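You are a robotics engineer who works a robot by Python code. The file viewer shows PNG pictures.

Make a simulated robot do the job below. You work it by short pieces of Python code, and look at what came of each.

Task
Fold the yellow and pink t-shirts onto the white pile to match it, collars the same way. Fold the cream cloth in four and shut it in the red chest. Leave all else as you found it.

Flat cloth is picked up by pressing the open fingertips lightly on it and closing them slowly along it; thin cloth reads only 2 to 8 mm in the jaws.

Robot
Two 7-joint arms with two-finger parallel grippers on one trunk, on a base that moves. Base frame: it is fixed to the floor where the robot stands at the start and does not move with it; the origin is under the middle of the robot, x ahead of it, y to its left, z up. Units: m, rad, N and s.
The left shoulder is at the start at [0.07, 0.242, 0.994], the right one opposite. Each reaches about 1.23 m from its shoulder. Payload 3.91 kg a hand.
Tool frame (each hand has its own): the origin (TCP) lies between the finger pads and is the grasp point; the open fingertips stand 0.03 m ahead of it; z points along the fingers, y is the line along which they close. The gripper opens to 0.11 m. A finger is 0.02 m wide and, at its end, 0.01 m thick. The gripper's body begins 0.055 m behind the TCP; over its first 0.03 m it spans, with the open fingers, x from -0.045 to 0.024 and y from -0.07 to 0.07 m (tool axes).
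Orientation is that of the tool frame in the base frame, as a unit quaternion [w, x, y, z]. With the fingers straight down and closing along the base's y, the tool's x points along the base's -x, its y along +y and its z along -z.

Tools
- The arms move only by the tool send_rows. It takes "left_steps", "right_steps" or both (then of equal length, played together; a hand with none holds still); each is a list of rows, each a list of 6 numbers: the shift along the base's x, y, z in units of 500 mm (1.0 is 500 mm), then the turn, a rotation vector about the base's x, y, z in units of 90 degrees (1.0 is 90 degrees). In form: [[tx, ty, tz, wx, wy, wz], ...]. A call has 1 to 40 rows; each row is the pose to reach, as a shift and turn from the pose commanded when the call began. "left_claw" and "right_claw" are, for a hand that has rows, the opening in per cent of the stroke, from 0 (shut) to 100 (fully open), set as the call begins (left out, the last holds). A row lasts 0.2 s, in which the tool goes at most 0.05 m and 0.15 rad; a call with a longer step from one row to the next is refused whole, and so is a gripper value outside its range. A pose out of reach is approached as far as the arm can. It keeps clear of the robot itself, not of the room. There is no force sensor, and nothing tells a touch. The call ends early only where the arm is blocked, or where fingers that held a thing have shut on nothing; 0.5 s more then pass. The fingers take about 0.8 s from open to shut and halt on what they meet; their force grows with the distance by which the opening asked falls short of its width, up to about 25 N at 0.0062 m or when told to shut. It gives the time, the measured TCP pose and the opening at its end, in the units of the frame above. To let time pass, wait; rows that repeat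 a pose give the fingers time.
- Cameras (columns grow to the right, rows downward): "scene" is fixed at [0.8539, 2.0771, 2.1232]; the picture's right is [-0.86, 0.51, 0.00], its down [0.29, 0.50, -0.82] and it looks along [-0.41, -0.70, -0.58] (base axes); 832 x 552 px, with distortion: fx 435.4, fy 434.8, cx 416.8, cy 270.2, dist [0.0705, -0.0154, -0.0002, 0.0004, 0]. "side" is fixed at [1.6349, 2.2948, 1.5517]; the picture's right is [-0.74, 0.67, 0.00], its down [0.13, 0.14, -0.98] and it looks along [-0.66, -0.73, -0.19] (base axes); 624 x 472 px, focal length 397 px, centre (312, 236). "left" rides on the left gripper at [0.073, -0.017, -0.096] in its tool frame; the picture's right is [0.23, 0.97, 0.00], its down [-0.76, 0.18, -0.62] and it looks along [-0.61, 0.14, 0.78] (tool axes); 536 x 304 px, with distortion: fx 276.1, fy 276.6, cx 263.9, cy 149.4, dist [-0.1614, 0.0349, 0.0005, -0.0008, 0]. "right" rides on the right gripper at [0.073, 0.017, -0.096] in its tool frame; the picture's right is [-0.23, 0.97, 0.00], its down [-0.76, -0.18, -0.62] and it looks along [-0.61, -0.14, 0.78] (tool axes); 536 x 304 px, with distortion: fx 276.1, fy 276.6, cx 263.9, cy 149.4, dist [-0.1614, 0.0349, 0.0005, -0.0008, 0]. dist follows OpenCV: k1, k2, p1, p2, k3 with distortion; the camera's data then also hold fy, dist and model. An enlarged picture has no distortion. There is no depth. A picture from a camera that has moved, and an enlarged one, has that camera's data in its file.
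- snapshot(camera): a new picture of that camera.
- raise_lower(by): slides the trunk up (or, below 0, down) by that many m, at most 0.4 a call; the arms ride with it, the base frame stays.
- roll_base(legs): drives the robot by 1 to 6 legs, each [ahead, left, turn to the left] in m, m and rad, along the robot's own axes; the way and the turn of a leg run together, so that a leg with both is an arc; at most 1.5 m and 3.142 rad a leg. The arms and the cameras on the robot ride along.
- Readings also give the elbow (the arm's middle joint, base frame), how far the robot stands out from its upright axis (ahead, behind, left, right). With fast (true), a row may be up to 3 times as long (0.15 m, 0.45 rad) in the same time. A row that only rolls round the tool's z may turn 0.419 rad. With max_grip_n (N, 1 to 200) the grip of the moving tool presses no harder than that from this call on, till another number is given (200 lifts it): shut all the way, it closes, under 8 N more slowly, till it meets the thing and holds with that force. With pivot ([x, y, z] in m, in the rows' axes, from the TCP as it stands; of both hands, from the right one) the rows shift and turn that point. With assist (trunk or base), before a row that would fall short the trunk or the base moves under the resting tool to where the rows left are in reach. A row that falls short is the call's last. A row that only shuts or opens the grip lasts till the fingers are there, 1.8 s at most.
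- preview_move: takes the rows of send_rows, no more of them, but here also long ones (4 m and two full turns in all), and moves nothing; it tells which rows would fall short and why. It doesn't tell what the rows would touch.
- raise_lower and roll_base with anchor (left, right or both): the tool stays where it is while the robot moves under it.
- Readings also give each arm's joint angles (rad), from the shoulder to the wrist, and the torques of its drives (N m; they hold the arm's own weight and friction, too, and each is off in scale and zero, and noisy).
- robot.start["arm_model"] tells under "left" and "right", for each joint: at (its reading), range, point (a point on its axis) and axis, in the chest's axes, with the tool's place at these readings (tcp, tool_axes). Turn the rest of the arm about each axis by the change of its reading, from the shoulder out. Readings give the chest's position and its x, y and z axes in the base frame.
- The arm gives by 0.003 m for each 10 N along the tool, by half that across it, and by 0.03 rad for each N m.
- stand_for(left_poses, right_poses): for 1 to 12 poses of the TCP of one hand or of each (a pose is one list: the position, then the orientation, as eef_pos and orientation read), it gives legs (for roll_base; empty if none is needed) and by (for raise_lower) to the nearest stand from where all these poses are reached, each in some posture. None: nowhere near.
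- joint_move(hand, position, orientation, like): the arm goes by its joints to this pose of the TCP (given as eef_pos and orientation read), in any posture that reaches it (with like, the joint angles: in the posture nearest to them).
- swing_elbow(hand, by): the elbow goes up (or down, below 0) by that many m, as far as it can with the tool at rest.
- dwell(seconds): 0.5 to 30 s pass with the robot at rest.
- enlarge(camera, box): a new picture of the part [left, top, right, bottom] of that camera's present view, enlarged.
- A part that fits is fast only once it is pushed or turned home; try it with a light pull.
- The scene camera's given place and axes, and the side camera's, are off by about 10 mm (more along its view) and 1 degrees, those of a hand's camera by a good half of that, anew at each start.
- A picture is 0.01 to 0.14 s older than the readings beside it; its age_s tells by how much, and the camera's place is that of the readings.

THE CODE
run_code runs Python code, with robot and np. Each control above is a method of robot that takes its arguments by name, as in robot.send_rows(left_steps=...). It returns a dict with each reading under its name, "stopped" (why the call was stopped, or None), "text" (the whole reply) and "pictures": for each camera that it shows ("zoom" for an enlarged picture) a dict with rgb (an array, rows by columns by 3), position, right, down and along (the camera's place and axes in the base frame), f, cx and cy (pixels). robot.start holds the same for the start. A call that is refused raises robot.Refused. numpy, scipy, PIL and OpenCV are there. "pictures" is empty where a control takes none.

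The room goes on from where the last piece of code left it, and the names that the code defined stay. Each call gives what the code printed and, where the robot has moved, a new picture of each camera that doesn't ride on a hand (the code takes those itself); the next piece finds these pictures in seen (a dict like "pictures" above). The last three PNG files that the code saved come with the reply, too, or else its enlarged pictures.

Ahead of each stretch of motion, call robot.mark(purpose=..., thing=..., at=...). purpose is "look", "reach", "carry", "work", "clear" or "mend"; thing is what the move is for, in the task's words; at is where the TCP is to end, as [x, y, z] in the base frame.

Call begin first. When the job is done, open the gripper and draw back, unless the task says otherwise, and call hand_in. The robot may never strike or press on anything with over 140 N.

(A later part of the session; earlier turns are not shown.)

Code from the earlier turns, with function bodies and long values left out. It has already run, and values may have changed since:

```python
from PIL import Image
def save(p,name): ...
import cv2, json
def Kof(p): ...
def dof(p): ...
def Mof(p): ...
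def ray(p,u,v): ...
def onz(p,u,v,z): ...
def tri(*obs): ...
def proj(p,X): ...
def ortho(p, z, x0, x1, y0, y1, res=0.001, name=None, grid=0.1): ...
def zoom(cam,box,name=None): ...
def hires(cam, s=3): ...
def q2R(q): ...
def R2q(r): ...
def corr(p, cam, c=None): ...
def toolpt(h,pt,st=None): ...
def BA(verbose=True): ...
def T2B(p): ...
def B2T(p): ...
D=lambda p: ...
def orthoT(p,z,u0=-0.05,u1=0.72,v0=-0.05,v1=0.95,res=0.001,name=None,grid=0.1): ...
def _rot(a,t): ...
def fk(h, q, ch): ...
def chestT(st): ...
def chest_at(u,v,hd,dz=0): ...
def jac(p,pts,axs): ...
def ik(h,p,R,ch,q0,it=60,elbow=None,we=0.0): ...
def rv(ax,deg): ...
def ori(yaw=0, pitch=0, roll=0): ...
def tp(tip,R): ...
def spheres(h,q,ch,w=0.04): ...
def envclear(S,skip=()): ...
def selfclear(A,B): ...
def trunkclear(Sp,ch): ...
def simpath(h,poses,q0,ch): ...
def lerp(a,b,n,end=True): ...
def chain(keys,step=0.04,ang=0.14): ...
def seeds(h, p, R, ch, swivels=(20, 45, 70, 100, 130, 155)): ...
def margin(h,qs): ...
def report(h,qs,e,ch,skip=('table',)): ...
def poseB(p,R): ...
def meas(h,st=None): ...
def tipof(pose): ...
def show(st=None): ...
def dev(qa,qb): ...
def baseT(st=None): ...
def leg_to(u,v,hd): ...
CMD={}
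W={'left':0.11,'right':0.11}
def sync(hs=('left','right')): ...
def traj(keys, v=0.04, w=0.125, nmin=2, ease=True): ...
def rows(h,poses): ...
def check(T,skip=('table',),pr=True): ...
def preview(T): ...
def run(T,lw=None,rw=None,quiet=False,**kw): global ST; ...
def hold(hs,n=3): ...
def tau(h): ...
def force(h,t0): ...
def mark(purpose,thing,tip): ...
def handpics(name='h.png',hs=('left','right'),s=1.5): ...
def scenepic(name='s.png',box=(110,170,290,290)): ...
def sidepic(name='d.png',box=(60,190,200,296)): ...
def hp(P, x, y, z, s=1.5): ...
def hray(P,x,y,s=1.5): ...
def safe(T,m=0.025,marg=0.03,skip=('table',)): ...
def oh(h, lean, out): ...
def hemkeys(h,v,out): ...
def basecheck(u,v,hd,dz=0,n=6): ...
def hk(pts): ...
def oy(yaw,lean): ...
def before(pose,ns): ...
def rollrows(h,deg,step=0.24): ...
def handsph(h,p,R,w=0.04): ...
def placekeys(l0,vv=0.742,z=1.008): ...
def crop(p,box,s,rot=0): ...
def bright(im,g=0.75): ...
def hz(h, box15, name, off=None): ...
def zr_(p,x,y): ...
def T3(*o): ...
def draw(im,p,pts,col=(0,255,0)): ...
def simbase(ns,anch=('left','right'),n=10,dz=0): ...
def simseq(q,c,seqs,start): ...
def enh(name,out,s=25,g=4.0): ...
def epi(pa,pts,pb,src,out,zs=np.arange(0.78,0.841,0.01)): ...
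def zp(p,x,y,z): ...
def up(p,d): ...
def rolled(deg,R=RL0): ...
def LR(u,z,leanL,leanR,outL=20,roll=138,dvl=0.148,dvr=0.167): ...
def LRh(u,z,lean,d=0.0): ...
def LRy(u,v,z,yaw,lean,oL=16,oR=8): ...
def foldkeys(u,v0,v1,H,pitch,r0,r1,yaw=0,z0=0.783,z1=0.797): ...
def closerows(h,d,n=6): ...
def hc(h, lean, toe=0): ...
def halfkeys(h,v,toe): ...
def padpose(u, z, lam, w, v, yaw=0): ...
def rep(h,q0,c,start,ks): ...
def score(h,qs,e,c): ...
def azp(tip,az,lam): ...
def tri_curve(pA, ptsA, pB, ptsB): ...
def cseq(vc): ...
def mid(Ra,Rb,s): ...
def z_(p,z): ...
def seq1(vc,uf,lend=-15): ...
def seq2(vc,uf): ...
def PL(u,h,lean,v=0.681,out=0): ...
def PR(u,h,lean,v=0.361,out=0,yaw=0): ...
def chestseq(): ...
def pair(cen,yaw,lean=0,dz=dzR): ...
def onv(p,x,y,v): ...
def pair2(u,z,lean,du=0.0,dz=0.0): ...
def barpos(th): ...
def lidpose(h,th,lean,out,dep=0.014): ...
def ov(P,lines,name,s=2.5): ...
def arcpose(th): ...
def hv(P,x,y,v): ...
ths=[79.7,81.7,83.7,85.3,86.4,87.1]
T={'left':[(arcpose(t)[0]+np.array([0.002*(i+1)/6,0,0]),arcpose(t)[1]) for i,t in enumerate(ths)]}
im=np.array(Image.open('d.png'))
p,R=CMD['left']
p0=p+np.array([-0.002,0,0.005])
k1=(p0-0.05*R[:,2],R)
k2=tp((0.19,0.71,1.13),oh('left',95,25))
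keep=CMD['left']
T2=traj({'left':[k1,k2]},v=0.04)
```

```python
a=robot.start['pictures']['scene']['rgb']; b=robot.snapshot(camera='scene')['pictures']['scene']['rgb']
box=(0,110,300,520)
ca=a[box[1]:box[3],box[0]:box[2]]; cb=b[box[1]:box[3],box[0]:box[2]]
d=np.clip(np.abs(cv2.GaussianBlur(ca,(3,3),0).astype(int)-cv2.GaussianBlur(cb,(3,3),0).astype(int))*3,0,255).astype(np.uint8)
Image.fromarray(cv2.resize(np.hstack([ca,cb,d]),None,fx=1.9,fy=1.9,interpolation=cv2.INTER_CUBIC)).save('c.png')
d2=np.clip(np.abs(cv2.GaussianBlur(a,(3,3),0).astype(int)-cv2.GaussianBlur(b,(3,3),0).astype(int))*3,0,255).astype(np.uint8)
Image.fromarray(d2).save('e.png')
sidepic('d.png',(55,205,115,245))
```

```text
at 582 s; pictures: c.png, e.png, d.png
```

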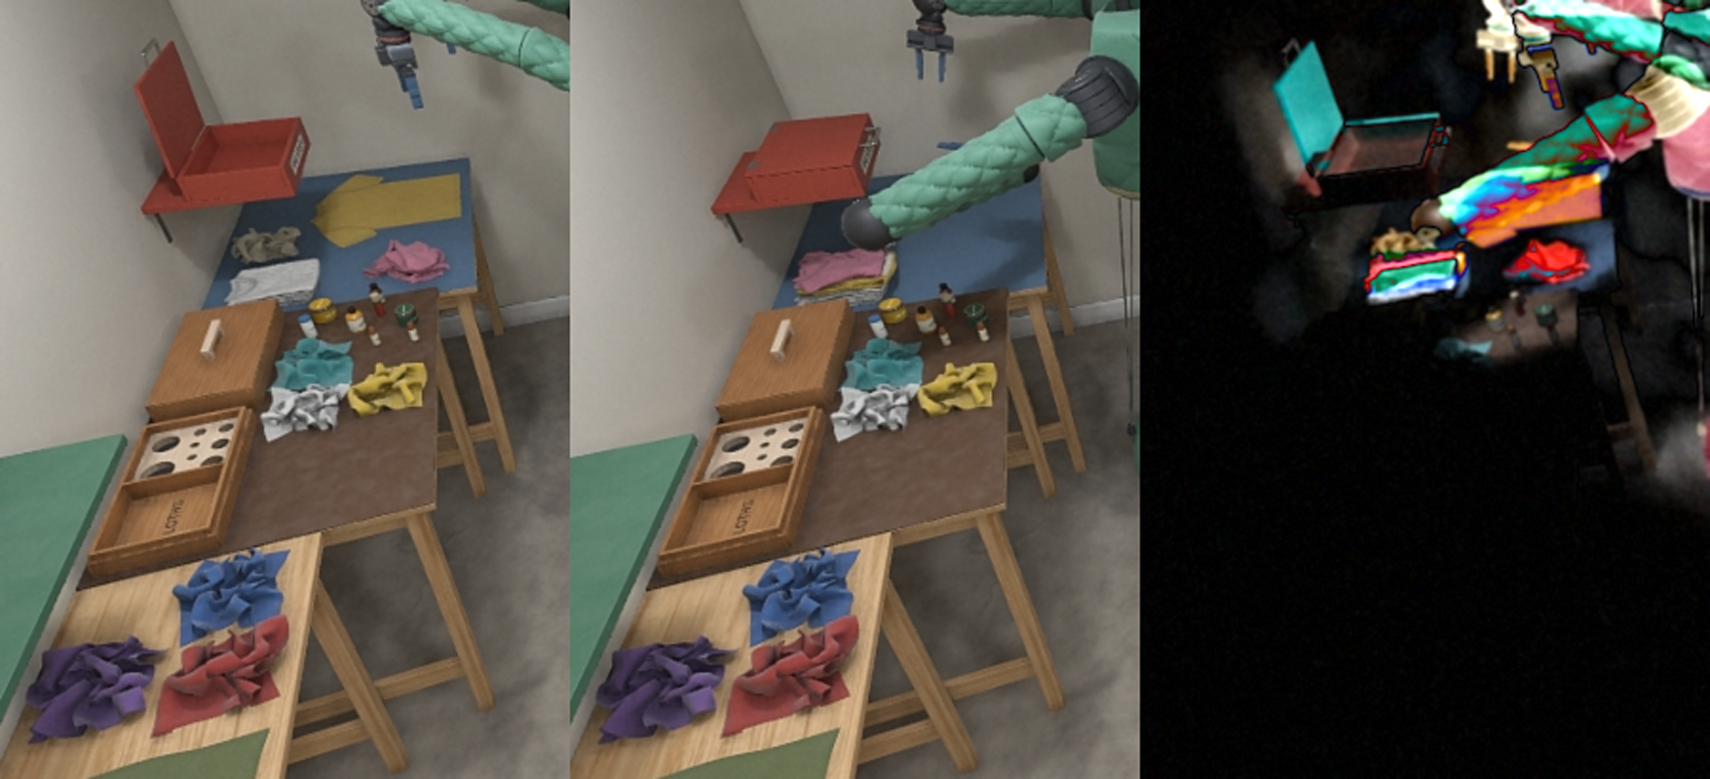

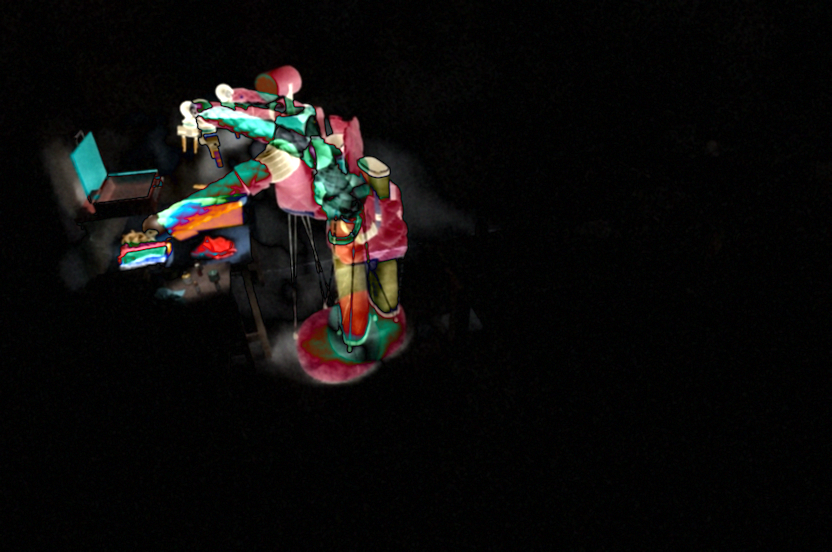

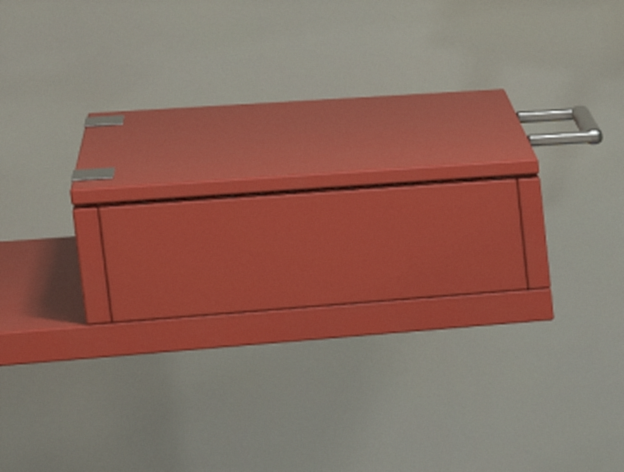

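Request:
hand_in()

```text
Handed in.
```

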